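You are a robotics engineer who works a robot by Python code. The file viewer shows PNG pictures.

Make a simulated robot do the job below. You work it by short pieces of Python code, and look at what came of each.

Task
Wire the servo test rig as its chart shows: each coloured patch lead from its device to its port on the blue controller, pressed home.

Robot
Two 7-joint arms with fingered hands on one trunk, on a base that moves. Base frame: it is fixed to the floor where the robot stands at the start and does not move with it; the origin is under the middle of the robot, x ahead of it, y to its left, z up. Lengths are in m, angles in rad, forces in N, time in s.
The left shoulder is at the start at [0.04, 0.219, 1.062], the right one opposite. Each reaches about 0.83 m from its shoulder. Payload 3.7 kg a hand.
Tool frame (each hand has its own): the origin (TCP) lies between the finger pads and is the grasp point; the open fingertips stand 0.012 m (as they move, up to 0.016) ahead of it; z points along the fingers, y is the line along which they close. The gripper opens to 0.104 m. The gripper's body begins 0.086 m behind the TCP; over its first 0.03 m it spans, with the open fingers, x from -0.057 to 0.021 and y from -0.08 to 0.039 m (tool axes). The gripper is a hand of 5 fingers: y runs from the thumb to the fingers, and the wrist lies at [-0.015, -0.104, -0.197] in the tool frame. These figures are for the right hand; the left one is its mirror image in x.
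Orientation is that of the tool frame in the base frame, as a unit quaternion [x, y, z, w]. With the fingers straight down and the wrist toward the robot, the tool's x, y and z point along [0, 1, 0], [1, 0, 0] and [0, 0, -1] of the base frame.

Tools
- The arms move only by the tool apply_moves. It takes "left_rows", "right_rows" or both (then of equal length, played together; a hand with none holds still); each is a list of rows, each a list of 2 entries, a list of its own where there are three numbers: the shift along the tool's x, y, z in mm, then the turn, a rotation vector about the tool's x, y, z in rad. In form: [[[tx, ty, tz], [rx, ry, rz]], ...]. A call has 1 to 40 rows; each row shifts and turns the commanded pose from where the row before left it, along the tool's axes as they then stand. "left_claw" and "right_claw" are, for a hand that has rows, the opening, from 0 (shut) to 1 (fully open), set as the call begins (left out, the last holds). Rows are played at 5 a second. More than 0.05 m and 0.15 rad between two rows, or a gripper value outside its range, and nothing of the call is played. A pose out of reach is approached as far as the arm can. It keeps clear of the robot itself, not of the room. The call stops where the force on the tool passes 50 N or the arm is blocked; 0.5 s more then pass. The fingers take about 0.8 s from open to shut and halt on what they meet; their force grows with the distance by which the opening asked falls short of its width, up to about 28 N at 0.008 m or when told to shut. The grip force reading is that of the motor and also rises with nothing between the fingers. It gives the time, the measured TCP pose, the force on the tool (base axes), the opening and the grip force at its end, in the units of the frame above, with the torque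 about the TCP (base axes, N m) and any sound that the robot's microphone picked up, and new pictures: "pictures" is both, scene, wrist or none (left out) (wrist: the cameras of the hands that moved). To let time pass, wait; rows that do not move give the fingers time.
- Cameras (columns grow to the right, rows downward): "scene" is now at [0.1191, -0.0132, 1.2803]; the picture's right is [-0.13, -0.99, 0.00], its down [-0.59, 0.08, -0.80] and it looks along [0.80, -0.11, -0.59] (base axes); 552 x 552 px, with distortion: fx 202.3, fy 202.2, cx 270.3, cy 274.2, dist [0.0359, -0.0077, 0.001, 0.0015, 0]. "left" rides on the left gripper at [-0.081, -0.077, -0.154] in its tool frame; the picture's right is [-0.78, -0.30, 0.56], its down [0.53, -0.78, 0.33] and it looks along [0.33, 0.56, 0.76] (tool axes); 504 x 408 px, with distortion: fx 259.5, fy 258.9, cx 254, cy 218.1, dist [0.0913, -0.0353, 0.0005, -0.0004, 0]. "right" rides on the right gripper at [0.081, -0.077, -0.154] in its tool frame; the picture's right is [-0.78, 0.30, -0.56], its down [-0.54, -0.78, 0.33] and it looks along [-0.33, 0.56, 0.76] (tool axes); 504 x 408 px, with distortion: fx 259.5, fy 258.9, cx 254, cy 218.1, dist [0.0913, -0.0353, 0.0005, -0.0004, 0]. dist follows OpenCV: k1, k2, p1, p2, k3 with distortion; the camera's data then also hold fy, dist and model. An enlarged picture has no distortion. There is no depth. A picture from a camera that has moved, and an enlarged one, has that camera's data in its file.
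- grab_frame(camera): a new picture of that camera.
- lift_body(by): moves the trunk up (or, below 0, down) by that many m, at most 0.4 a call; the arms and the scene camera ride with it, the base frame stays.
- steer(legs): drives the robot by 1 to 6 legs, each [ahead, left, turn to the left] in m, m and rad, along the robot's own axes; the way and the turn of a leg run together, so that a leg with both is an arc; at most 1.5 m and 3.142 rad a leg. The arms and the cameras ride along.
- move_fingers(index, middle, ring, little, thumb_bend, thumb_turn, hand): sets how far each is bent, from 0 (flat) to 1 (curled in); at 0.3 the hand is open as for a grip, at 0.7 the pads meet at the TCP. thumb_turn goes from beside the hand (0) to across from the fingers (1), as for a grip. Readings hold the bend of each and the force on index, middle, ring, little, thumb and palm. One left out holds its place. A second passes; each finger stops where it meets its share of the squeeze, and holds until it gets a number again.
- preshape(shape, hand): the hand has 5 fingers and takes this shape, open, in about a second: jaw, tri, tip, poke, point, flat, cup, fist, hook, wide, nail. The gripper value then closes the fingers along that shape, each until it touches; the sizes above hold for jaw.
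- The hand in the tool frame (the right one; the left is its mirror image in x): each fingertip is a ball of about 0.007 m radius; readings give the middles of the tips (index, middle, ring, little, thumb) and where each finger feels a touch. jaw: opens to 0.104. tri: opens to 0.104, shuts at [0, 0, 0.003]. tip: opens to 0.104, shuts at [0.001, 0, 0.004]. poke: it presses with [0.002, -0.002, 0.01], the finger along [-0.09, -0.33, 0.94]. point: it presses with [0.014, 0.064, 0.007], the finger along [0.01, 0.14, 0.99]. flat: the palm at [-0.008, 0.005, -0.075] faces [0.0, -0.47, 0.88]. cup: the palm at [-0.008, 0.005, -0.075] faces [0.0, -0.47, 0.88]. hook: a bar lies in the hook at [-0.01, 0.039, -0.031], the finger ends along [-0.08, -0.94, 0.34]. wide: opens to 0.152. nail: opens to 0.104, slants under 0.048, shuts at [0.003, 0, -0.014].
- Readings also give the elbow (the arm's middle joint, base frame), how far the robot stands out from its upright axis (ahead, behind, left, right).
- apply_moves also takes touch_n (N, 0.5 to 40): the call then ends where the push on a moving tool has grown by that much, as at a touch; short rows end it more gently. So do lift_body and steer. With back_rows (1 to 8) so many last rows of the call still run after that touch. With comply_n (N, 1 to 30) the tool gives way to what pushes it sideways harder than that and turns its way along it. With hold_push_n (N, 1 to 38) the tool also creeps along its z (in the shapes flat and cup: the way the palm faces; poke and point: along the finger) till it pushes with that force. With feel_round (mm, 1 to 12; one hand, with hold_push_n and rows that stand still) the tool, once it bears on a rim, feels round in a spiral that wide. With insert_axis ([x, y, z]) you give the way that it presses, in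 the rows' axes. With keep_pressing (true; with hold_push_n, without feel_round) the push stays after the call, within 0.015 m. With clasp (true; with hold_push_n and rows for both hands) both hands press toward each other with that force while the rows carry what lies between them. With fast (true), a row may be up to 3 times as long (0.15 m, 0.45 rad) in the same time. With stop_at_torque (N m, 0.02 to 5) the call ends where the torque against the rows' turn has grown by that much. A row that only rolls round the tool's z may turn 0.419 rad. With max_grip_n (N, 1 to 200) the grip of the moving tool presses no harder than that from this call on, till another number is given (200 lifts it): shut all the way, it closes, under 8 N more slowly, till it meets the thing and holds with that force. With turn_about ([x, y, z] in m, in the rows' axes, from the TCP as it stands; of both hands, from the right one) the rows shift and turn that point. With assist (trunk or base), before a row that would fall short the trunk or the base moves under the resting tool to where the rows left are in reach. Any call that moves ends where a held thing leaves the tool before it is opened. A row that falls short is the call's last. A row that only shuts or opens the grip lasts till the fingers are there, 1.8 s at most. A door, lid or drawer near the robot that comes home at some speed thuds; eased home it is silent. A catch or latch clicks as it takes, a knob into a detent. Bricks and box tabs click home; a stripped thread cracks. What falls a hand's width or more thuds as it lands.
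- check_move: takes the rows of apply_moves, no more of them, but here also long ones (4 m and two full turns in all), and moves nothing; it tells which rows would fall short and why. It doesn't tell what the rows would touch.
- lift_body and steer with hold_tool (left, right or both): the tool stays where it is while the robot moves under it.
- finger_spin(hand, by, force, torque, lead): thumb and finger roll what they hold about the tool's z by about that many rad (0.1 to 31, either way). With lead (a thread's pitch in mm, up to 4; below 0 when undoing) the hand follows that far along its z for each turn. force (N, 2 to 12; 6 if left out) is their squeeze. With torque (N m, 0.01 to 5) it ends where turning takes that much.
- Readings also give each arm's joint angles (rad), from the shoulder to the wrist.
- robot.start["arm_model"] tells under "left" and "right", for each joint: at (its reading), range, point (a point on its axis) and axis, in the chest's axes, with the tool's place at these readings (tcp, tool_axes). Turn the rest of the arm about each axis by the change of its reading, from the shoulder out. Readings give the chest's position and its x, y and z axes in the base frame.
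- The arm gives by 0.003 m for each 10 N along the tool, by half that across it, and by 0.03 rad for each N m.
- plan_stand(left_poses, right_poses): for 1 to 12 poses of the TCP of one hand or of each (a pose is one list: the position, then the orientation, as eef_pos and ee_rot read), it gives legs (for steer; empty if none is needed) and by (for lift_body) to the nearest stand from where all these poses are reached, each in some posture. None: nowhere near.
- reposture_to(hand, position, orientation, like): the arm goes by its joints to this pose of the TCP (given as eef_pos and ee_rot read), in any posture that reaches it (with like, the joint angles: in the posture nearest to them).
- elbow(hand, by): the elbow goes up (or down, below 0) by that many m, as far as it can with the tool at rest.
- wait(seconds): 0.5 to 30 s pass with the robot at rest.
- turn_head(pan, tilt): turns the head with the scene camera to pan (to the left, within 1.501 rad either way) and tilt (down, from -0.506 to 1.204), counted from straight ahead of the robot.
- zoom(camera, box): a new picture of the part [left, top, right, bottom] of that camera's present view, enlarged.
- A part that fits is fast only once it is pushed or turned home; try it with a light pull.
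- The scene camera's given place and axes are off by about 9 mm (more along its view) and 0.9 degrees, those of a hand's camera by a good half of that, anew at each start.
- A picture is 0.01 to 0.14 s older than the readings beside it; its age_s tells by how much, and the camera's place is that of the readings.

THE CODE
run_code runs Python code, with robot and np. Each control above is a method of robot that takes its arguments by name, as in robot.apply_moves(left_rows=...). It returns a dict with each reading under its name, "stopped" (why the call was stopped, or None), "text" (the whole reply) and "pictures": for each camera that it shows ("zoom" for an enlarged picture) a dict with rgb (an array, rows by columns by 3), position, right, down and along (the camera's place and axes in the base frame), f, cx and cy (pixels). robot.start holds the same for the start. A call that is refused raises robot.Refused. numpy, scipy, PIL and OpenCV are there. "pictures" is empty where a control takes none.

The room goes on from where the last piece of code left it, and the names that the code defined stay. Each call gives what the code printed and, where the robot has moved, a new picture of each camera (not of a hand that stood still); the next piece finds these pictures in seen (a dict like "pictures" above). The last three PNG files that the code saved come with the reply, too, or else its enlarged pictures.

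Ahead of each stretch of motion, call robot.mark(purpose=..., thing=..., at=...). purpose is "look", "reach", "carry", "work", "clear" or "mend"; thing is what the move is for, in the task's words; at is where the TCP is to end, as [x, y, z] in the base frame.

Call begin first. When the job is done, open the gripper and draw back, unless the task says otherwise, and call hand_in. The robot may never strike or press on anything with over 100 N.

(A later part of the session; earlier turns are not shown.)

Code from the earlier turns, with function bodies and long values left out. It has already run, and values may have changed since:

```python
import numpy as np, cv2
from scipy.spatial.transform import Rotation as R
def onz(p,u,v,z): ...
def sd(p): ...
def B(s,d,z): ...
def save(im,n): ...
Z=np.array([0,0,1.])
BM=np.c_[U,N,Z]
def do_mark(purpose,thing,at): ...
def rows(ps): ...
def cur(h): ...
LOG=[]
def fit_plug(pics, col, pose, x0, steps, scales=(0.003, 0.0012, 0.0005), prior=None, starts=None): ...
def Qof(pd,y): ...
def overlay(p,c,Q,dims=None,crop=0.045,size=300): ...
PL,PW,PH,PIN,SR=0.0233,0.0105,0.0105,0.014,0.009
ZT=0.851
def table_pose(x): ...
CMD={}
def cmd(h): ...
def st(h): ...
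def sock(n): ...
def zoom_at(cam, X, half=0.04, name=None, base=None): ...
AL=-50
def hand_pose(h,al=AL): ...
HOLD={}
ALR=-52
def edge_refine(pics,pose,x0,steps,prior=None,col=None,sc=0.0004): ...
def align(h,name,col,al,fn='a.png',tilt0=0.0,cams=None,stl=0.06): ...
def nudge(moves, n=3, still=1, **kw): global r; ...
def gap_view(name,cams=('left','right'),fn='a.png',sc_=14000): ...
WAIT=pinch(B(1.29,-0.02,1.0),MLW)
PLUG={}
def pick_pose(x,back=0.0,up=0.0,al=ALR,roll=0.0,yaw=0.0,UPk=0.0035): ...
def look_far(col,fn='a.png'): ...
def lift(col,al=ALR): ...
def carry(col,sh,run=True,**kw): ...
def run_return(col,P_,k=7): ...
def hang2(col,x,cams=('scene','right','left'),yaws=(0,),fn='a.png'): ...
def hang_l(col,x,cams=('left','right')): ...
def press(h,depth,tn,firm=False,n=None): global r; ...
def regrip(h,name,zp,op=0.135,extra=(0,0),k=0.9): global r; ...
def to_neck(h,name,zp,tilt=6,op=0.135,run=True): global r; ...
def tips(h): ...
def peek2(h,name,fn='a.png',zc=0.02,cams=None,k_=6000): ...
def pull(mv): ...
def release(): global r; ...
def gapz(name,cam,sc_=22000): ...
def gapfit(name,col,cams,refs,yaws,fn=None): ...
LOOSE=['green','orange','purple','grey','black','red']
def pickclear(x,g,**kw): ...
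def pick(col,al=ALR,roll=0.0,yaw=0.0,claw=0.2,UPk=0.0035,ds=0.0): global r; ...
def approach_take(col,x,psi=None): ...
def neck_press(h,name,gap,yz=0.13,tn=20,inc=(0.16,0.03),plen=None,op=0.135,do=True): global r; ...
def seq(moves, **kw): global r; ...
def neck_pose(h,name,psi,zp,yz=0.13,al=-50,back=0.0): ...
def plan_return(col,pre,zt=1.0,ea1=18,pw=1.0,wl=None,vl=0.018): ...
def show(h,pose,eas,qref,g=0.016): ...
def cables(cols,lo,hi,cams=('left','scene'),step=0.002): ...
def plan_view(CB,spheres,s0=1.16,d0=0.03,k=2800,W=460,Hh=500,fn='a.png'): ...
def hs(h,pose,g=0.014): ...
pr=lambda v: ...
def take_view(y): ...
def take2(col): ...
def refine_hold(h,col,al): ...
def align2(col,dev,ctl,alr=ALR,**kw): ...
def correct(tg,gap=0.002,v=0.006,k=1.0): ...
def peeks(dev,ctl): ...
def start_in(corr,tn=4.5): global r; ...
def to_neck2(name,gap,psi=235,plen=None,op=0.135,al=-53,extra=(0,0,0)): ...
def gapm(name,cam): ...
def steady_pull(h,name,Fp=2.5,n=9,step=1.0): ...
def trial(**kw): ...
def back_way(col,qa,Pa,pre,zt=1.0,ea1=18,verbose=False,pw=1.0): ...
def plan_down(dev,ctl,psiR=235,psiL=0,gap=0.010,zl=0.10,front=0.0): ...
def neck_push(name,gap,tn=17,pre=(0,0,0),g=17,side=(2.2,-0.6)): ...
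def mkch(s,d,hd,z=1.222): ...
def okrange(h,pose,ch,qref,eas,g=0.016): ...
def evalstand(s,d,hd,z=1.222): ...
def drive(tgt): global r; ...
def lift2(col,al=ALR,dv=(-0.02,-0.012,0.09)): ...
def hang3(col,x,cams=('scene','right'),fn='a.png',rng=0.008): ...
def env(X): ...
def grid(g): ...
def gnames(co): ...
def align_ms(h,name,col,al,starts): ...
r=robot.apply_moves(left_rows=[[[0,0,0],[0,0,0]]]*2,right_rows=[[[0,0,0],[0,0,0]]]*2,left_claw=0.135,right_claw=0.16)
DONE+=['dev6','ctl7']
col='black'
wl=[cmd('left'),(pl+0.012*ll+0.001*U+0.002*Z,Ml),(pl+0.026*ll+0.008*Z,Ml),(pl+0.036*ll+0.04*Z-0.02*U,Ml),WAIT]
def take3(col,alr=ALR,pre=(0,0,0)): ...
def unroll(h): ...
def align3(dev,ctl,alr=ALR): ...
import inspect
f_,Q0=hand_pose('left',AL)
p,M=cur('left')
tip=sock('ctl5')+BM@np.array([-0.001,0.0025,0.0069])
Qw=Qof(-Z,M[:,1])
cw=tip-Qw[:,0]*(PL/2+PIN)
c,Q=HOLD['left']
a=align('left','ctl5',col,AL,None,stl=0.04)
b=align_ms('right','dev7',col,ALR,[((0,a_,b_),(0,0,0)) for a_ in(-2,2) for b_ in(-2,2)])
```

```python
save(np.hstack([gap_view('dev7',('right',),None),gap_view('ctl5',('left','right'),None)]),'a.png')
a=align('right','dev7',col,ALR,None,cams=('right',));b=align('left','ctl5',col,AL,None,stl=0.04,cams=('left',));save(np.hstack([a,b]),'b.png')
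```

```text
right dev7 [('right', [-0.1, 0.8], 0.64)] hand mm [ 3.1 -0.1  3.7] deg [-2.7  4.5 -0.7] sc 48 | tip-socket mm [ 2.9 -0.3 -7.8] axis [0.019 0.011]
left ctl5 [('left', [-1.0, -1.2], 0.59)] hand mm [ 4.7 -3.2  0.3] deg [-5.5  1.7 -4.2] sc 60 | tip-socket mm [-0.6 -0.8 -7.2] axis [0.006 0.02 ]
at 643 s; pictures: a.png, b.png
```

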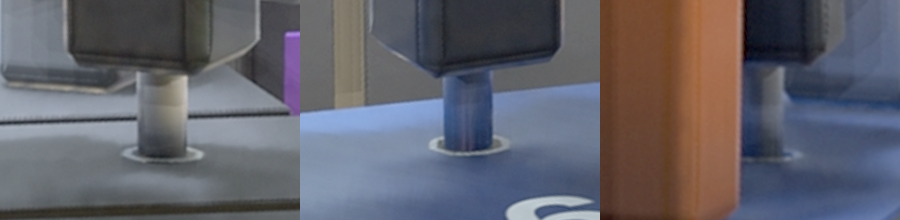

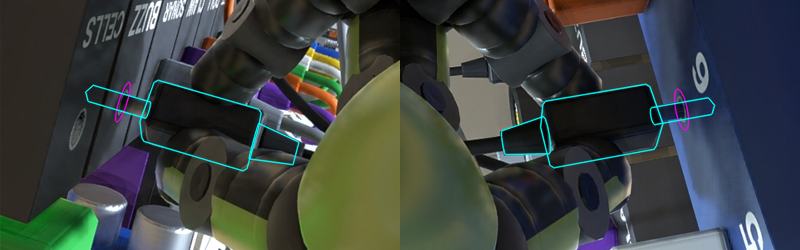

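```python
to_neck2('dev7',0.006,extra=(0.4,-0.3,0))
```

```text
right 5 rows; end q [ 0.34  0.66 -0.07  1.47  1.81 -1.57 -2.37] elbow 40 min|q6| 1.49 {'table': (0.0433, 12, 0), 'ctl': (0.0487, 18, 0), 'dev': (0.013, 12, 0), 'servo': (0.0043, 0, 0), 'plugs': (0.0165, 12, 5), 'sonar': (0.0313, 0, 5)}
right off by [-0.0019 -0.0011 -0.0003] 0.003
t 645.7 right pinch [1.4627 0.1591 0.9168] F [ 0.  -0.2 -0.5] ff [0.1, 0.1, 0.0, 0.1, 0.0, 0.0] open 0.0131 grip 0.0 {}
idx [1.4546 0.147  0.9174] thumb [1.4713 0.1709 0.9147] torque [0.   0.   0.01]
at 646 s; pictures: scene, right, a.png
```

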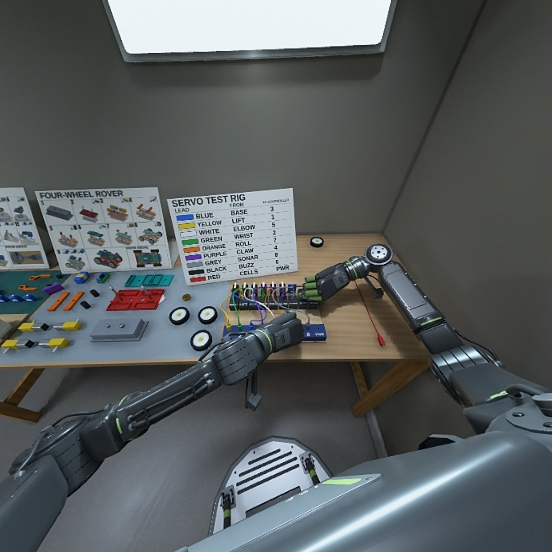

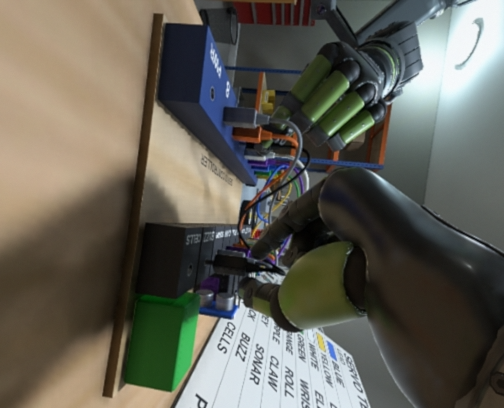

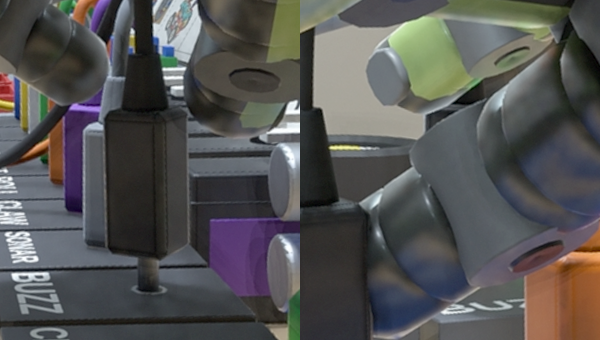

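```python
sr,a=neck_push('dev7',0.006,pre=(1.9,0.7,0))
save(a,'a.png')
```

```text
t 646.8 right pinch [1.4647 0.1606 0.9168] F [-2.   0.3  1.4] ff [9.6, 0.0, 0.0, 0.0, 8.5, 0.0] open 0.0001 grip 12.2 {'right_mean force': [0.08, 0.66, 1.02], 'right_touch': [[0.0025, 0.0028, 0.0026], None, None, None, [0.0019, -0.0036, 0.0021]]}
idx [1.4607 0.154  0.9158] thumb [1.4688 0.1663 0.9167] torque [ 0.04 -0.    0.02]
STOPPED stopped in row 6 (right hand): the force on the tool changed by as much as was asked; the commanded 
heard None
t 648.5 right pinch [1.461  0.1612 0.9166] F [-5.1  2.9  4.8] ff [15.0, 0.0, 0.1, 0.0, 11.2, 0.0] open 0.0001 grip 16.9 {'right_touch': [[0.0031, 0.0028, -0.0011], None, None, None, [0.0017, 0.0, -0.0033]]}
idx [1.4605 0.1569 0.9161] thumb [1.4612 0.1634 0.921 ] torque [-0.01  0.03  0.  ]
at 649 s; pictures: scene, right, a.png
```

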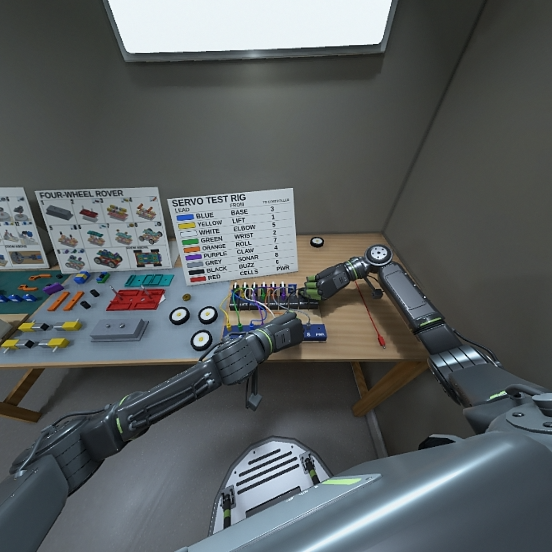

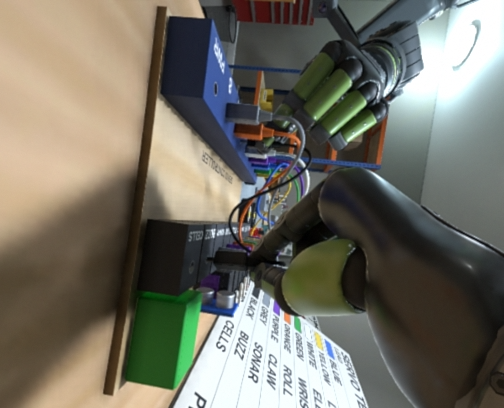

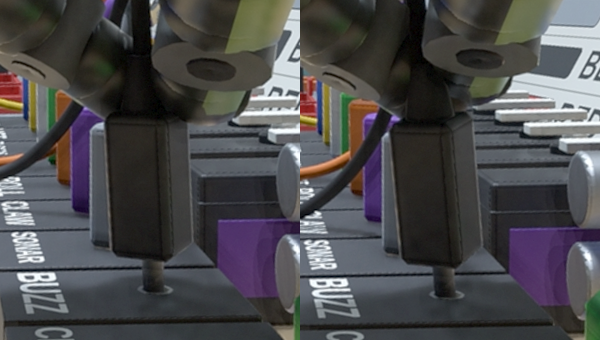

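```python
print(r['stopped']);print({k:v for k,v in r.items() if k.startswith('right') and 'joint' not in k})
save(np.hstack([peek2('right','dev7',None,zc=0.024,k_=9000)]),'a.png')
q=zoom_at('scene',sock('dev7')+0.02*Z,0.06);save(q['rgb'],'b.png')
```

```text
stopped in row 6 (right hand): the force on the tool changed by as much as was asked; the commanded pose now lies on the row's line, as far along as the tool got
{'right_eef_pos': [1.4949, -0.471, 0.9184], 'right_ee_rot': [0.697, -0.554, -0.397, -0.223], 'right_contact_force': [-2.2, 5.5, 4.8], 'right_torque': [0.01, 0.03, 0.0], 'right_opening': 0.0001, 'right_gripper_force': 16.9, 'right_shape': 'tip', 'right_bend': [0.71, 1.0, 1.0, 1.0, 0.7, 1.0], 'right_finger forces': [15.0, 0.0, 0.1, 0.0, 11.2, 0.0], 'right_fingertips': [[0.002, 0.0037, 0.002], [-0.0074, -0.0026, -0.0587], [-0.0243, -0.0056, -0.0661], [-0.0367, -0.0049, -0.0722], [-0.0043, -0.0014, 0.0012]], 'right_touch': [[0.0031, 0.0028, -0.0011], None, None, None, [0.0017, 0.0, -0.0033]], 'right_elbow': [1.533, -0.8453, 0.986]}
at 649 s; pictures: a.png, b.png
```

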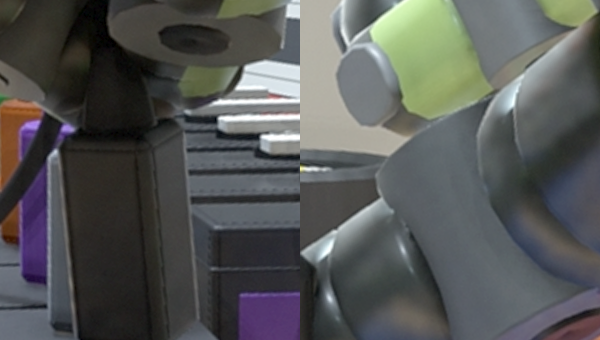

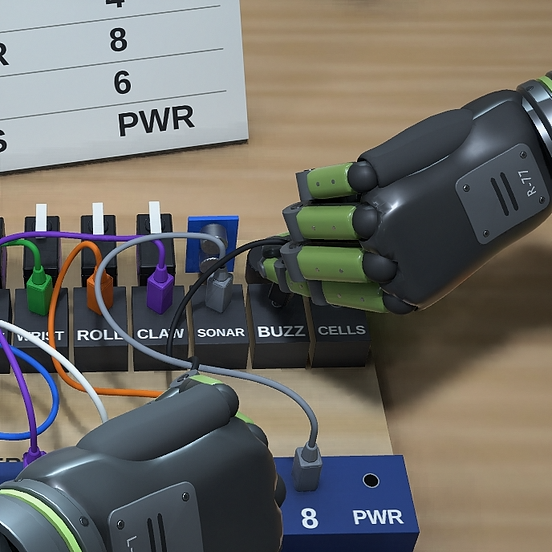

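```python
p,M=cur('right');do_mark('mend',col+' lead',p+BM@np.array([0.005,-0.002,-0.0005]))
seq({'right':[[0,0,0.5],[0,0,0],[2.5,-0.9,-0.5],[2.5,-0.9,-0.5],[0,0,0]]},right_claw=0.135)
st('right');tips('right')
save(np.hstack([peek2('right','dev7',None)]),'a.png')
q=zoom_at('scene',sock('dev7')+0.02*Z,0.035);save(cv2.resize(q['rgb'],(400,400)),'b.png')
```

```text
t 651.6 right pinch [1.4682 0.1577 0.9151] F [ 0.1 -0.   0.2] ff [0.0, 0.0, 0.0, 0.1, 0.0, 0.1] open 0.0158 grip 0.1 {}
idx [1.4596 0.1451 0.9153] thumb [1.477  0.1704 0.9135] torque [-0.01  0.01  0.  ]
at 652 s; pictures: scene, right, a.png, b.png
```

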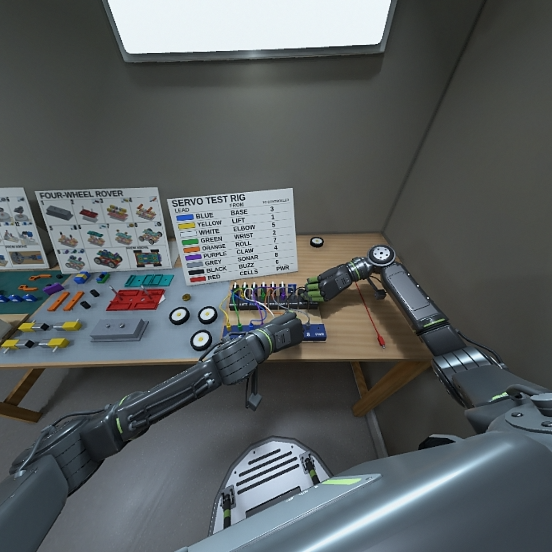

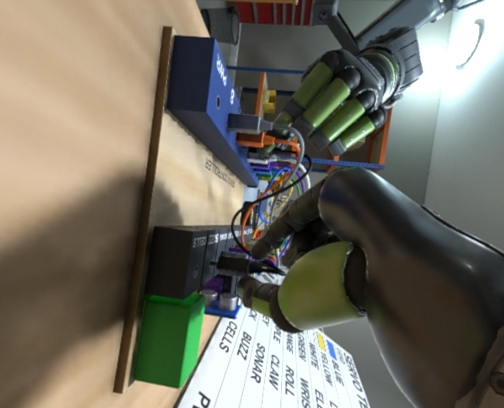

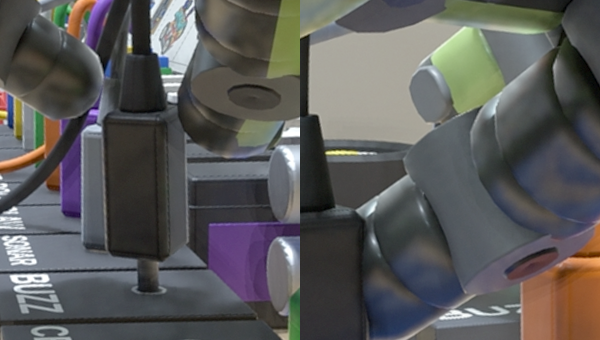

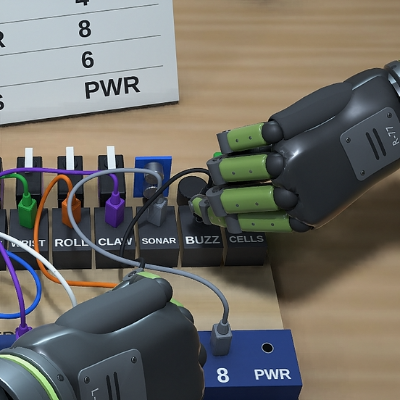

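```python
seq({'right':[(-2.0,1.5,1.6),[0,0,0],[0,0,0]]},right_claw=0.0,max_grip_n=17);st('right');tips('right')
save(peek2('right','dev7',None,cams=('right',)),'a.png')
```

```text
t 652.7 right pinch [1.4666 0.1595 0.9152] F [-1.1  1.3  0.3] ff [9.8, 0.1, 0.1, 0.0, 9.7, 0.1] open 0.0049 grip 15.9 {'right_mean force': [0.19, 0.26, 0.53], 'right_touch': [[0.0017, 0.0044, 0.0036], None, None, None, [0.0021, -0.003, 0.0029]]}
idx [1.4636 0.1531 0.915 ] thumb [1.4708 0.1659 0.9145] torque [ 0.01 -0.01 -0.06]
at 653 s; pictures: scene, right, a.png
```

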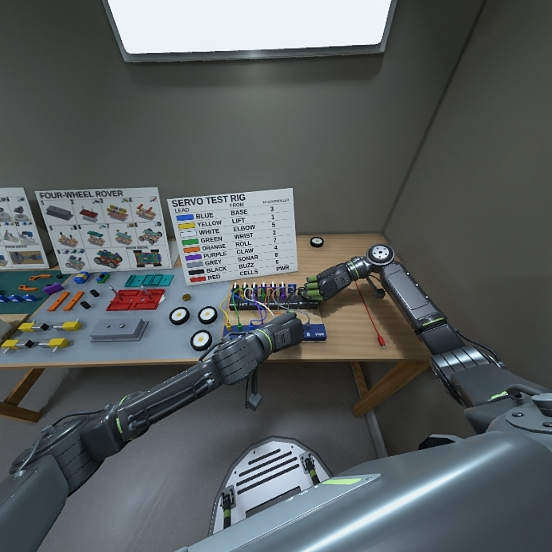

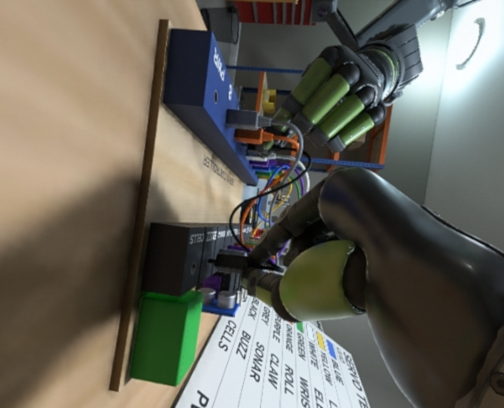

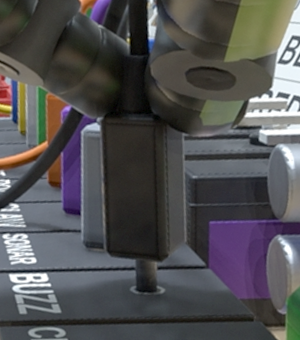

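```python
do_mark('work',col+' lead',cur('right')[0]-0.007*Z)
nudge({'right':[2.2,-0.4,-21.5]},n=9,still=0,touch_n=17);print('heard',r.get('heard'));st('right');tips('right')
save(np.hstack([peek2('right','dev7',None,cams=('right',)),peek2('left','ctl5',None,cams=('left',))]),'a.png')
```

```text
STOPPED stopped in row 9 (right hand): the force on the tool changed by as much as was asked; the commanded 
heard snap
t 655.1 right pinch [1.467  0.1603 0.9079] F [-1.9  0.8  3.6] ff [16.0, 0.0, 0.0, 0.1, 13.7, 0.0] open 0.0022 grip 17.2 {'right_touch': [[0.0019, 0.0053, 0.0038], None, None, None, [0.0005, -0.0014, 0.0019]], 'heard': 'snap'}
idx [1.4619 0.1522 0.9072] thumb [1.47   0.1652 0.9096] torque [-0.05  0.01  0.  ]
at 655 s; pictures: scene, right, a.png
```

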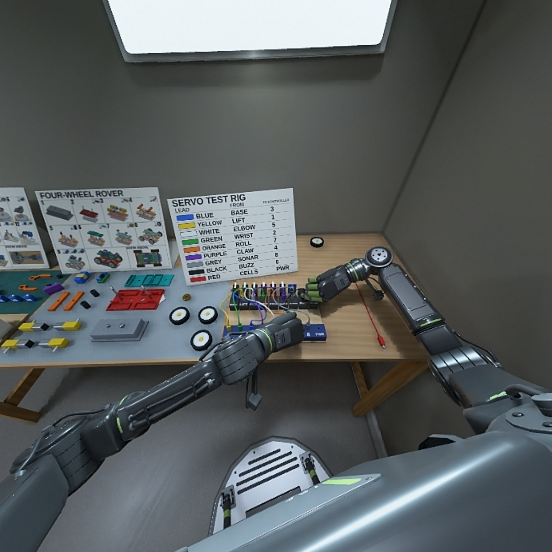

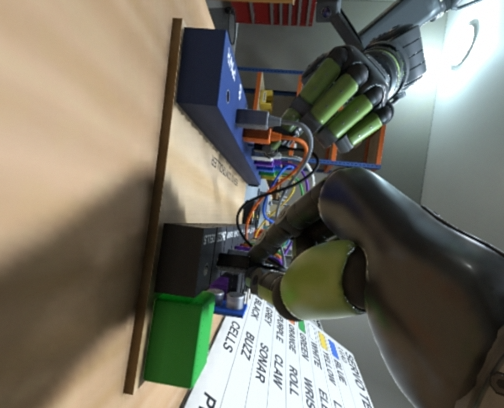

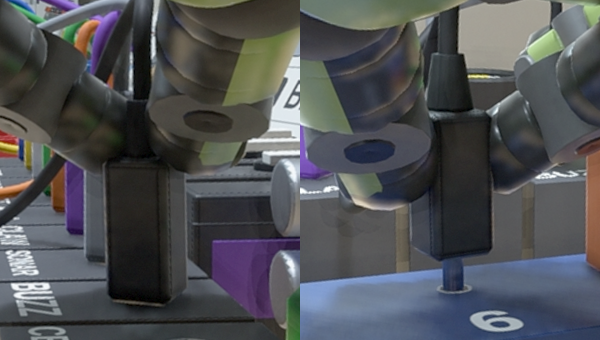

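```python
press('left',22,15);tips('left')
save(np.hstack([peek2('left','ctl5',None,cams=('left',)),peek2('right','dev7',None,cams=('right',))]),'a.png')
save(np.hstack([gapz('ctl5','left'),gapz('dev7','right')]),'b.png')
```

```text
stopped stopped in row 10 (left hand): the force heard snap
t 657.6 left pinch [1.4031 0.0529 0.897 ] F [-0.4 -1.   2.5] ff [21.3, 0.0, 0.0, 0.0, 21.6, 0.0] open 0.0051 grip 21.9 {'left_touch': [[-0.001, 0.004, 0.0039], None, None, None, [0.0, -0.0074, 0.0023]], 'heard': 'snap'}
idx [1.4101 0.0532 0.8962] thumb [1.391  0.0526 0.8974] torque [ 0.01 -0.01 -0.01]
at 658 s; pictures: scene, left, a.png, b.png
```

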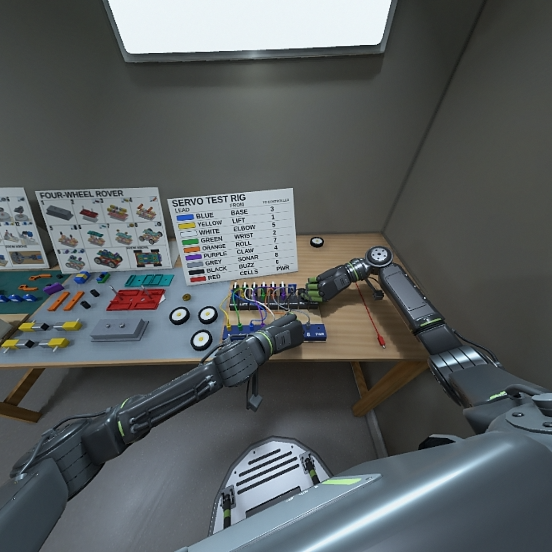

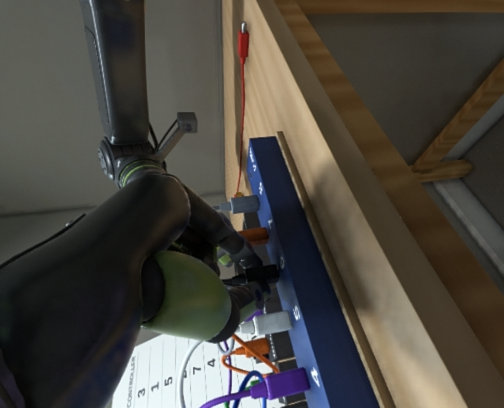

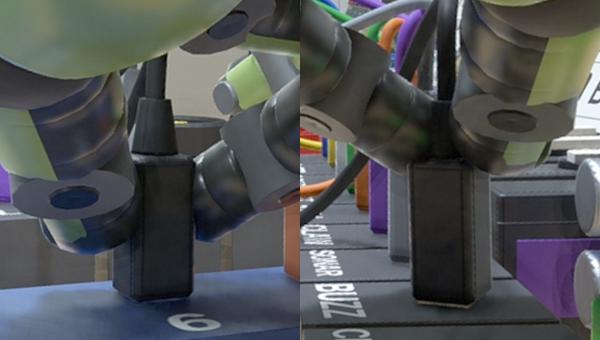

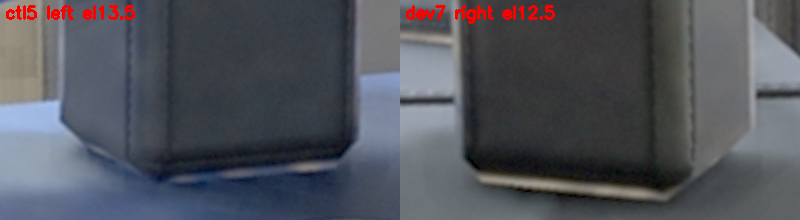

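```python
print(PL,PW,PH,SR,PIN)
x=PLUG['red'];q=zoom_at('scene',B(1.665,0.17,0.855),0.19);save(q['rgb'],'a.png')
ims=[]
for cam in('left',):
    try:
        base=robot.grab_frame(camera=cam)['pictures'][cam]
        print(base.keys())
    except Exception as e: print(e)
z=robot.zoom(camera='left',box=[204,5,288,73])['pictures']['zoom'];save(z['rgb'],'b.png');ZL=z
```

```text
0.0233 0.0105 0.0105 0.009 0.014
dict_keys(['position', 'right', 'down', 'along', 'f', 'cx', 'cy', 'fy', 'dist', 'model', 'age_s', 'rgb'])
at 658 s; pictures: a.png, b.png
```

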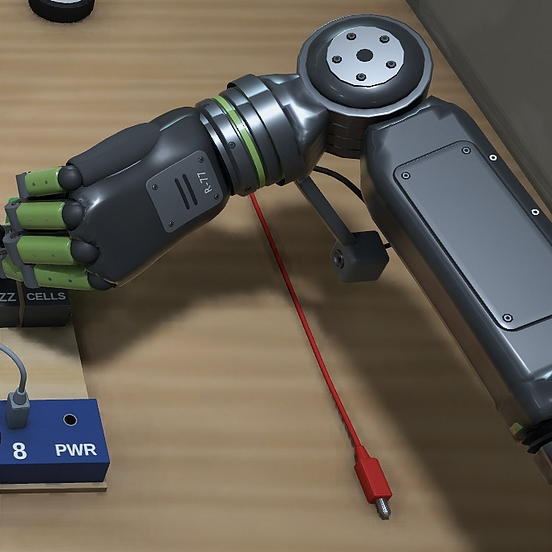

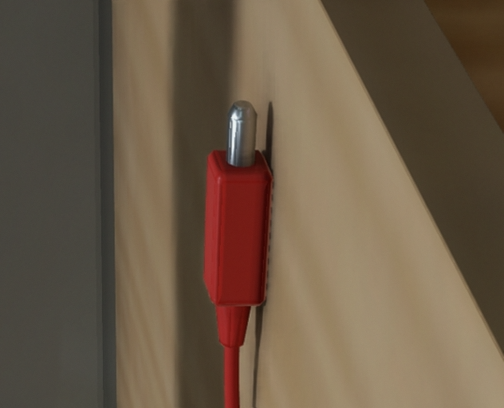

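```python
PR=0.0018;NR0=0.0038;NR1=0.0024;DIM_STD=(PL,PW,PH,SR,PIN,PR,NR0,NR1)
def plug_hulls(c,Q,dims=None):
    L_,W_,H_=dims or (PL,PW,PH);b=0.0007
    V=np.array([[i*(L_/2-b*(m!=0)),j*(W_/2-b*(m!=1)),k*(H_/2-b*(m!=2))] for i in(-1,1) for j in(-1,1) for k in(-1,1) for m in range(3)])
    th=np.linspace(0,2*np.pi,12,endpoint=False);cs=np.c_[np.cos(th),np.sin(th)]
    Cn=np.vstack([np.c_[np.full(12,-L_/2),NR0*cs],np.c_[np.full(12,-L_/2-SR),NR1*cs]])
    Pn=np.vstack([np.c_[np.full(12,L_/2),PR*cs],np.c_[np.full(12,L_/2+PIN-PR*0.9),PR*cs],np.c_[np.full(12,L_/2+PIN-PR*0.25),0.62*PR*cs],[[L_/2+PIN,0,0]]])
    return [X@Q.T+c for X in(V,Cn,Pn)]
def setdim(d):
    global PL,PW,PH,SR,PIN,PR,NR0,NR1
    PL,PW,PH,SR,PIN,PR,NR0,NR1=d
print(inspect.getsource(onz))
print(sd(onz(ZL,[240,235],0.857)) if True else '')
```

```text
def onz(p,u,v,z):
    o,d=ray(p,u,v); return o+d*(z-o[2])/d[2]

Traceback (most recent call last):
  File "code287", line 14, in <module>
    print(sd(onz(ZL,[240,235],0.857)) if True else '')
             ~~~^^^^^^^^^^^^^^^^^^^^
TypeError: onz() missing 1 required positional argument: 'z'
at 658 s; pictures: none, as the robot has not moved
```

```python
c0=onz(ZL,240,235,ZT+0.0052);print(sd(c0))
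pics=[zoom_at('scene',c0,0.04),zoom_at('left',c0,0.04)]
ims=[]
setdim((0.0233,0.0105,0.0105,0.009,0.010,0.0027,0.0038,0.0024))
for q in pics:
    s0=sd(c0)
    x,sc=fit_plug([q],'red',table_pose,[s0[0],s0[1],270],[0.003,0.003,5],prior=lambda x:0.5*((x[2]-270)/10)**2)
    x,sc=edge_refine([q],table_pose,x,[.001,.001,2],None,'red');print(x,sc)
    ims.append(overlay(q,*table_pose(x),crop=0.03,size=480))
save(np.hstack(ims),'a.png')
```

```text
[1.6668 0.0257 0.8562]
[  1.668    0.0237 270.2532] 96.65535954551802
[  1.6591   0.0205 269.5322] 102.31256764759307
at 658 s; pictures: a.png
```

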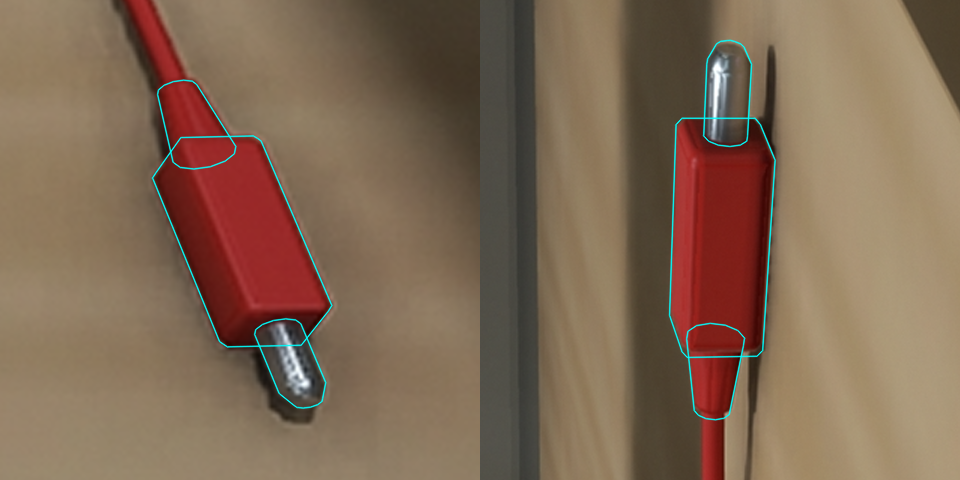

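```python
print([np.round(1000*BM.T@(w[0]-wl[0][0]),1) for w in wl]);print(sd(WAIT[0]))
OFFS=[BM.T@(w[0]-wl[0][0]) for w in wl[1:4]]
DONE+=['dev7','ctl5'];LOOSE.remove('black');prev='black';col='red';x=PLUG[col]
for al in(-52,-48,-56):
    print(al,pickclear(x,0.02,al=al),pickclear(x,0.0105,al=al))
CMD.clear();pre=pick_pose(x,0.03,0.015);FS=(0.1,0.22,0.38,0.6,0.83)
pl,Ml=cur('left');wl=[cmd('left')]+[(pl+BM@o,Ml) for o in OFFS]+[WAIT]
P_,Q=plan_return(col,pre,pw=0.97,wl=wl,vl=0.015)
print(robot.check_move(left_rows=rows(P_['left'][:41]),right_rows=rows(P_['right'][:41]))['text'].split('\n')[0],len(P_['right']))
```

```text
[array([0., 0., 0.]), array([  1.3, -12. ,   5. ]), array([  0.6, -26. ,  11. ]), array([-19.2, -36. ,  43. ]), array([-172.4,  -72.6,  110.3])]
[ 1.29   -0.0223  1.0019]
-52 {'table': (0.003, 0), 'nut': (0.0109, 5)} {'table': (0.003, 0), 'nut': (0.0105, 5)}
-48 {'table': (0.003, 0), 'nut': (0.0096, 5)} {'table': (0.003, 0), 'nut': (0.0092, 5)}
-56 {'table': (0.003, 0), 'nut': (0.0121, 5)} {'table': (0.003, 0), 'nut': (0.0116, 5)}
left 37 rows; end q [ 0.85  0.67 -1.2   2.46  0.58 -1.01 -0.5 ] elbow 64 min|q6| 0.81 {'table': (0.0387, 0, 0), 'ctl': (0.0084, 0, 0), 'plugs': (-0.0031, 0, 0), 'torso': (0.048, 47, 8), 'margin': (0.06, 0, 14)}
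right 37 rows; end q [ 0.4   0.36 -0.01  1.57 -0.46 -1.56  1.96] elbow 21 min|q6| 1.40 {'table': (0.0396, 12, 37), 'dev': (0.0186, 0, 0), 'servo': (0.0041, 0, 0), 'plugs': (0.0047, 12, 0), 'sonar': (0.0325, 0, 0), 'wall': (0.0407, 61, 12), 'nut': (0.0276, 0, 37)}
want [ 0.39  0.32  0.02  1.57 -0.49 -1.54  1.94]
every row is in reach 38
at 658 s; pictures: scene
```

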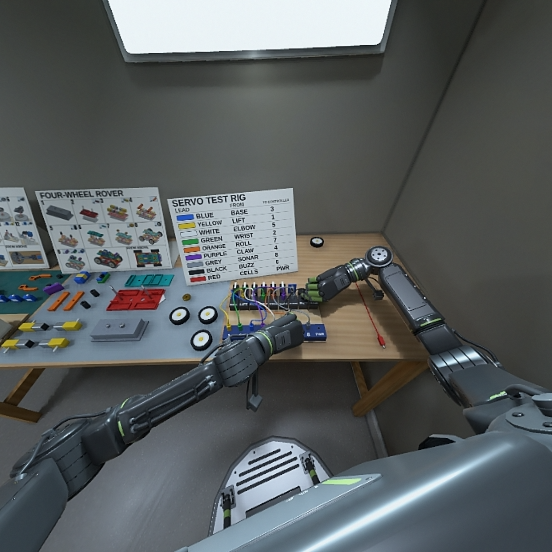

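```python
do_mark('clear','black lead',P_['right'][6][0])
r=robot.apply_moves(left_rows=[[[0,0,0],[0,0,0]]]*2,right_rows=[[[0,0,0],[0,0,0]]]*2,left_claw=0.135,right_claw=0.16);LOG.append(r);st('left');st('right')
if not r['stopped'] and max(r['left_finger forces'])<2 and max(r['right_finger forces'])<2:
    CMD.clear();pl,Ml=cur('left');wl=[cmd('left')]+[(pl+BM@o,Ml) for o in OFFS]+[WAIT]
    P_,Q=plan_return(col,pre,pw=0.97,wl=wl,vl=0.015)
    run_return(col,P_,k=6)
    if not r['stopped']: x=look_far(col)
print([(l['time'],l.get('heard')) for l in LOG[-8:]])
```

```text
t 658.8 left pinch [1.4024 0.0523 0.8954] F [-0.8 -1.3  0.4] ff [1.8, 0.0, 0.1, 0.1, 0.0, 0.1] open 0.0144 grip 0.0 {'left_mean force': [-0.76, -0.08, 0.95], 'left_touch': [[0.0015, 0.0264, -0.0105], None, None, None, None]}
t 658.8 right pinch [1.4674 0.1588 0.9082] F [-0.7  0.3  0.6] ff [0.0, 0.0, 0.0, 0.0, 0.1, 0.1] open 0.0182 grip 0.0 {'right_mean force': [-0.42, 0.73, 1.18]}
left 37 rows; end q [ 0.85  0.67 -1.2   2.46  0.58 -1.01 -0.5 ] elbow 64 min|q6| 0.83 {'table': (0.0373, 0, 0), 'ctl': (0.007, 0, 0), 'plugs': (-0.0024, 0, 0), 'torso': (0.048, 47, 6), 'margin': (0.05, 0, 15)}
right 37 rows; end q [ 0.4   0.35 -0.    1.57 -0.46 -1.56  1.95] elbow 20 min|q6| 1.40 {'table': (0.0396, 12, 37), 'dev': (0.0185, 0, 0), 'servo': (0.0048, 0, 0), 'plugs': (0.0047, 0, 0), 'sonar': (0.0333, 0, 0), 'wall': (0.0408, 61, 12), 'nut': (0.0276, 0, 37)}
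want [ 0.39  0.32  0.02  1.57 -0.49 -1.54  1.94]
right off by [-0.      0.0021 -0.001 ] 0.008
[ 0.4  0.  -0.9] [ 0.5 -0.3  0. ] None
right off by [-0.001   0.0022 -0.    ] 0.002
t 667.2 right pinch [1.6673 0.2967 0.8966] F [-0.3 -0.4 -0.2] ff [0.0, 0.0, 0.0, 0.1, 0.1, 0.1] open 0.0211 grip 0.1 {}
[ 0.394  0.316  0.028  1.569 -0.496 -1.538  1.929] elbow 17 [ 1.6284 -0.1056  0.9495]
red was [ 1.6687  0.3165 88.8751] now [ 1.6687  0.3175 91.7446] 37
[(648.5, None), (651.6, None), (652.7, None), (655.1, 'snap'), (657.6, 'snap'), (658.8, None), (660.5, None), (667.2, None)]
at 667 s; pictures: scene, right, left, a.png
```

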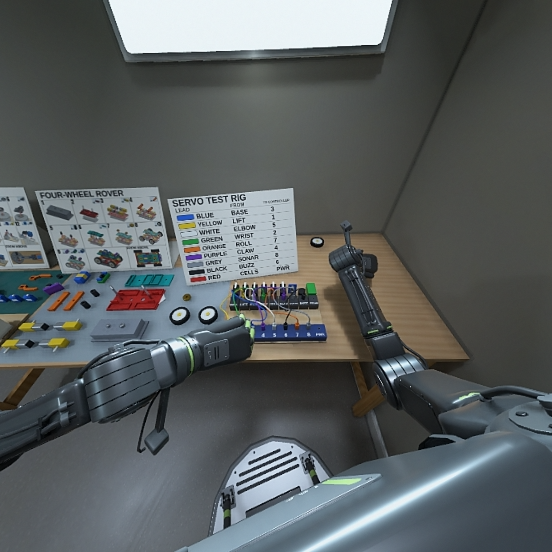

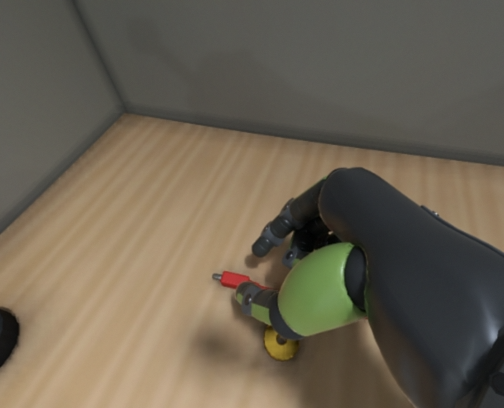

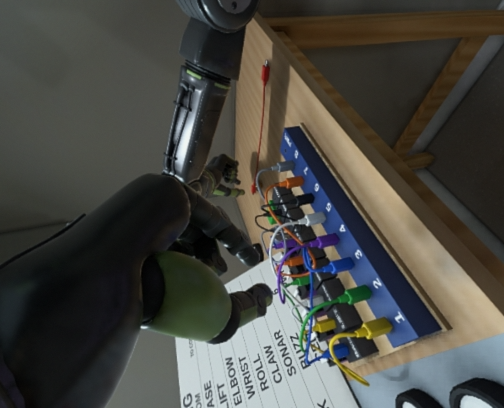

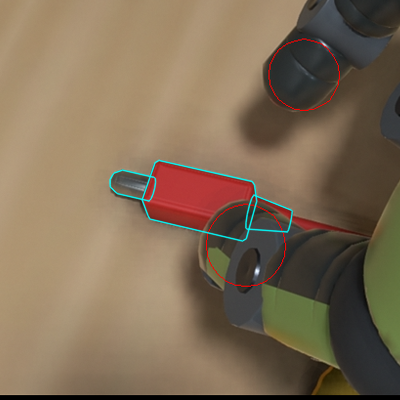

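```python
PLUG[col]=np.array([x[0],x[1],90.6]);print(pickclear(PLUG[col],0.02))
do_mark('reach','red lead',pick_pose(PLUG[col])[0])
ok=pick(col,claw=0.18);print(ok);tips('right')
p,M=cur('right');q=zoom_at('right',p,0.04);save(overlay(q,*table_pose(PLUG[col]),crop=0.035,size=400),'a.png')
```

```text
{'table': (0.003, 0), 'nut': (0.0109, 5)}
right off by [-0.      0.0004 -0.002 ] 0.005
STOPPED stopped in row 6 (right hand): the force on the tool changed by as much as was asked; the 
t 671.4 right pinch [1.6682 0.3132 0.8601] F [ 0.1 -0.6  1.8] ff [0.0, 0.1, 0.0, 0.0, 2.4, 0.1] open 0.0181 grip 0.0 {'right_touch': [None, None, None, None, [-0.0054, -0.0193, 0.0118]]}
t 672.9 right pinch [1.6697 0.3146 0.8599] F [0.4 1.1 1.6] ff [10.5, 0.0, 0.0, 0.0, 12.1, 0.1] open 0.0054 grip 10.5 {'right_mean force': [-0.24, 0.18, 1.89], 'right_touch': [[0.0022, 0.006, 0.0043], None, None, None, [0.0005, -0.006, 0.0042]]}
True
idx [1.6798 0.3171 0.8595] thumb [1.6599 0.3155 0.8604] torque [ 0.03  0.03 -0.01]
at 673 s; pictures: scene, right, a.png
```

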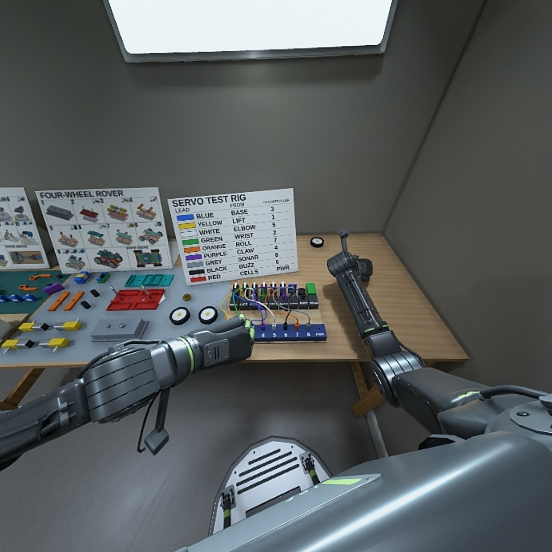

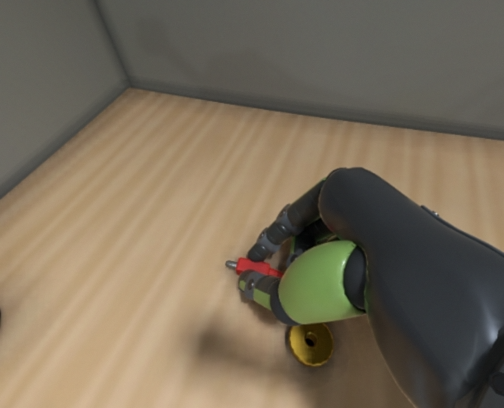

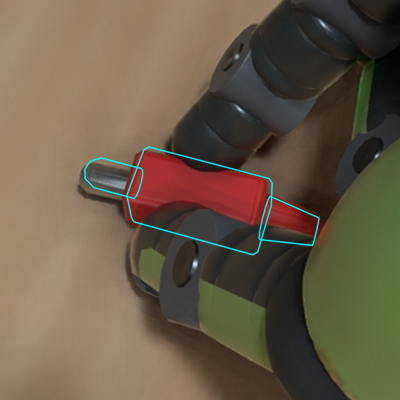

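```python
do_mark('carry','red lead',cur('right')[0]+0.045*Z)
lift(col)
print([(l['time'],l.get('heard')) for l in LOG[-3:]])
```

```text
t 674.5 right pinch [1.6668 0.3065 0.9037] F [ 0.4 -0.5  0.1] ff [10.1, 0.0, 0.0, 0.0, 10.2, 0.0] open 0.0067 grip 10.9 {'right_touch': [[0.0014, 0.0067, 0.0046], None, None, None, [0.0021, -0.005, 0.0029]]}
in hand right mm [2.8 0.3 3.3] deg [-0.5 -0.4 -3.6] score 29 tip [1.6653 0.3309 0.9004]
expected [ 2.8459 -0.9421  3.6684]
[(671.4, None), (672.9, None), (674.5, None)]
at 675 s; pictures: scene, right, a.png
```

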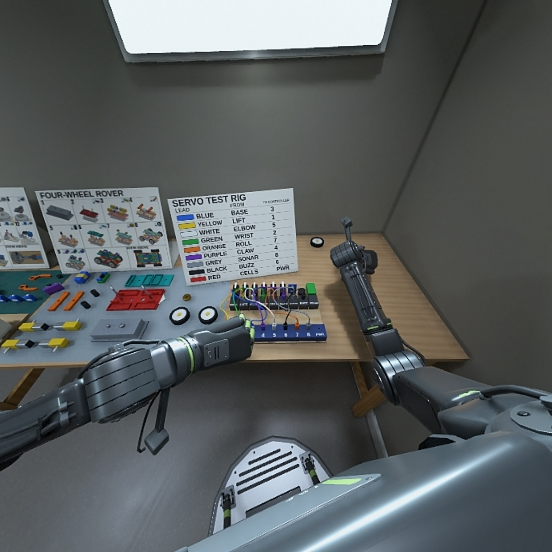

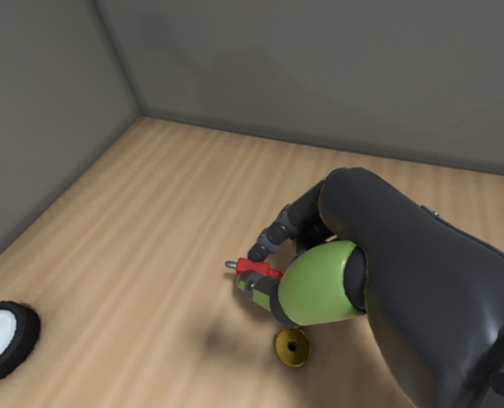

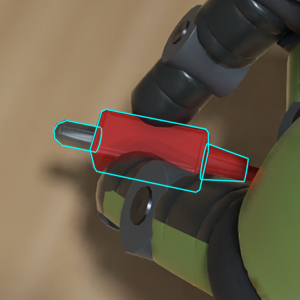

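```python
P_=carry(col,sh=1.43,run=True)
print(r.get('heard'),r['stopped'])
```

```text
right 39 rows; end q [ 1.11  0.75 -0.18  2.01  1.69 -1.78 -1.73] elbow 32 min|q6| 1.52 {'table': (0.0467, 12, 0), 'nut': (0.0348, 0, 0), 'margin': (0.23, 0, 12)}
every row is in reach 39
right off by [-0.0005 -0.0008 -0.0018] 0.005
t 682.6 right pinch [1.4295 0.1242 1.2432] F [-0.2  0.1 -0.1] ff [10.4, 0.1, 0.1, 0.0, 10.3, 0.1] open 0.0074 grip 11.0 {'right_touch': [[0.0009, 0.0057, 0.0033], None, None, None, [0.0007, -0.0051, 0.0034]]}
[1.115, 0.798, -0.222, 2.016, 1.714, -1.724, -1.745] [1.7254 0.0002 1.1386]
None None
at 683 s; pictures: scene, right
```

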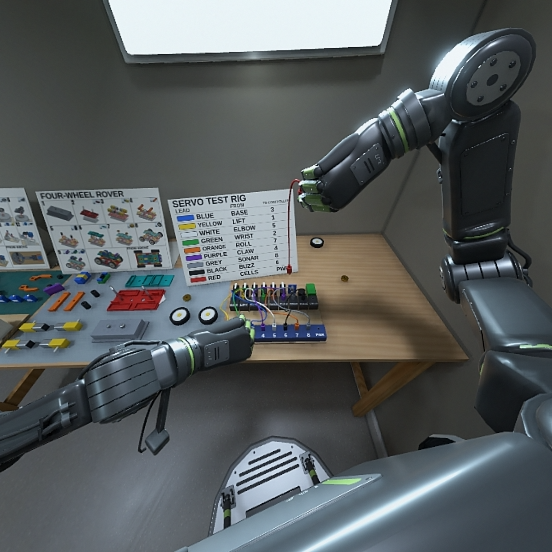

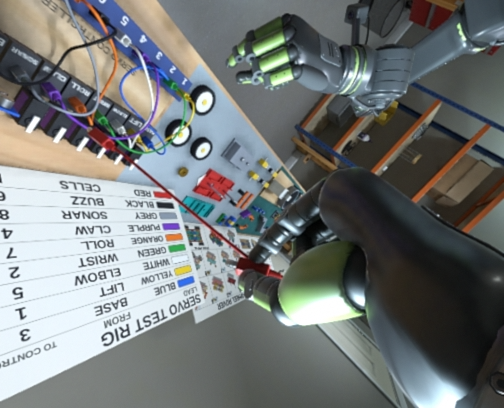

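```python
xb2=hang3(col,np.r_[1.404,0.138,1.02,0.03,0,-15])
xb3=hang3(col,xb2,rng=0.003)
```

```text
hang [  1.4017   0.1347   1.0207   0.0503   0.0339 -17.2528] sc 75
hang [  1.4017   0.1348   1.0206   0.0424   0.0366 -18.4508] sc 75
at 685 s; pictures: a.png
```

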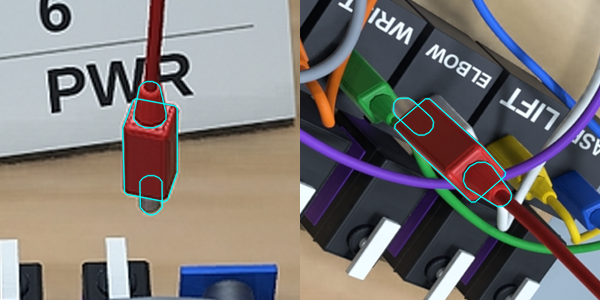

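```python
xb,err=approach_take(col,xb3+[0,-0.001,0.002,0,0,0],psi=-15)
print(xb,err);st('left')
if xb is not None: take_view(xb)
```

```text
left 11 rows; end q [ 1.16  0.25 -1.29  1.73  1.12 -0.7  -1.03] elbow 67 min|q6| 0.70 {'margin': (0.06, 0, 0)}
every row is in reach
left off by [-0.0016  0.0007 -0.0011] 0.004
plug [  1.4017   0.1309   1.0219   0.0235   0.0335 -18.2864] sc 63 err [ 1.6 -3.6  0.4]
[  1.4017   0.1309   1.0219   0.0235   0.0335 -18.2864] [ 1.6174 -3.5845  0.4202]
t 687.9 left pinch [1.4    0.1344 1.0245] F [-0.7 -0.2  0.7] ff [0.0, 0.0, 0.0, 0.1, 0.0, 0.1] open 0.0331 grip 0.1 {'left_mean force': [0.2, 0.14, 0.17]}
from the tips' middle: along y 2.9, ahead -3.3, up 0.1
at 688 s; pictures: scene, left, a.png
```

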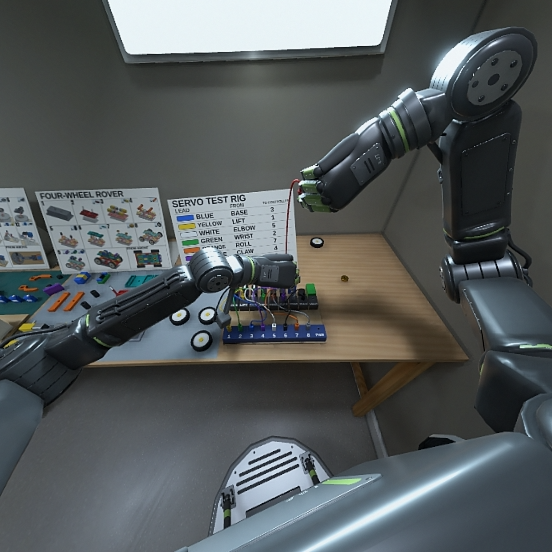

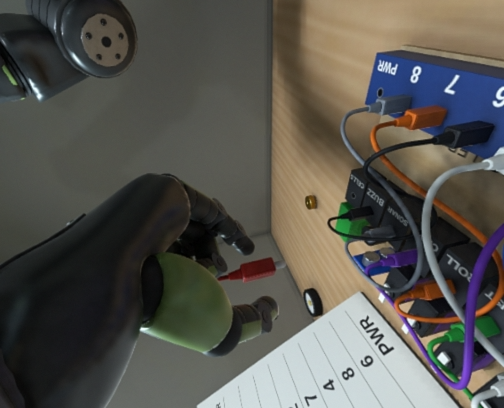

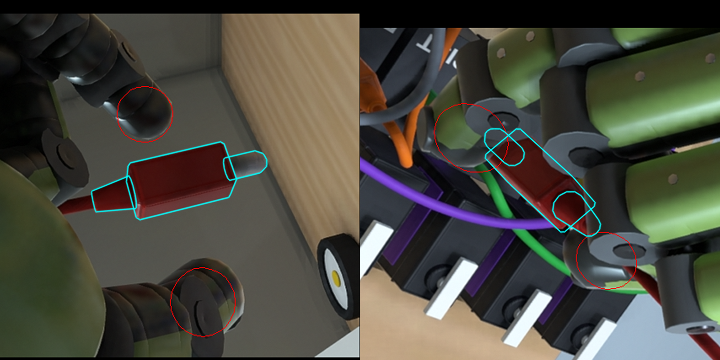

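```python
ok=take3(col,pre=(1.8,-2.5,0));print(ok)
if ok: unroll('left');unroll('right')
```

```text
t 689.7 left pinch [1.4033 0.1301 1.0246] F [ 0.1 -0.   1.2] ff [6.8, 0.1, 0.0, 0.0, 6.8, 0.1] open 0.0076 grip 7.5 {'left_mean force': [0.25, -0.14, 0.17], 'left_touch': [[-0.0009, 0.0038, 0.004], None, None, None, [0.0007, -0.0072, 0.0027]]}
t 690.5 left pinch [1.4033 0.1301 1.0246] F [-0.2  0.3  1.3] ff [21.9, 0.1, 0.1, 0.0, 21.9, 0.1] open 0.0036 grip 21.5 {'left_mean force': [0.0, 0.5, 0.24], 'left_touch': [[-0.0016, 0.0044, 0.0043], None, None, None, [0.0001, -0.0065, 0.0022]]}
idx [1.411  0.1284 1.0234] thumb [1.391  0.1319 1.0244] torque [ 0.03 -0.04 -0.01]
in hand left mm [ 2.9 -3.8  0.4] deg [ 6.4 -0.1 -6.4] score 36 tip [1.3982 0.1322 1.    ]
refined left [ 2.7 -4.1  1.1] [ 9.1 -0.6 -6.9] 74
refined right [2.  0.1 3.7] [-2.2  4.6 -2.1] 67
True
at 691 s; pictures: scene, left, b.png
```

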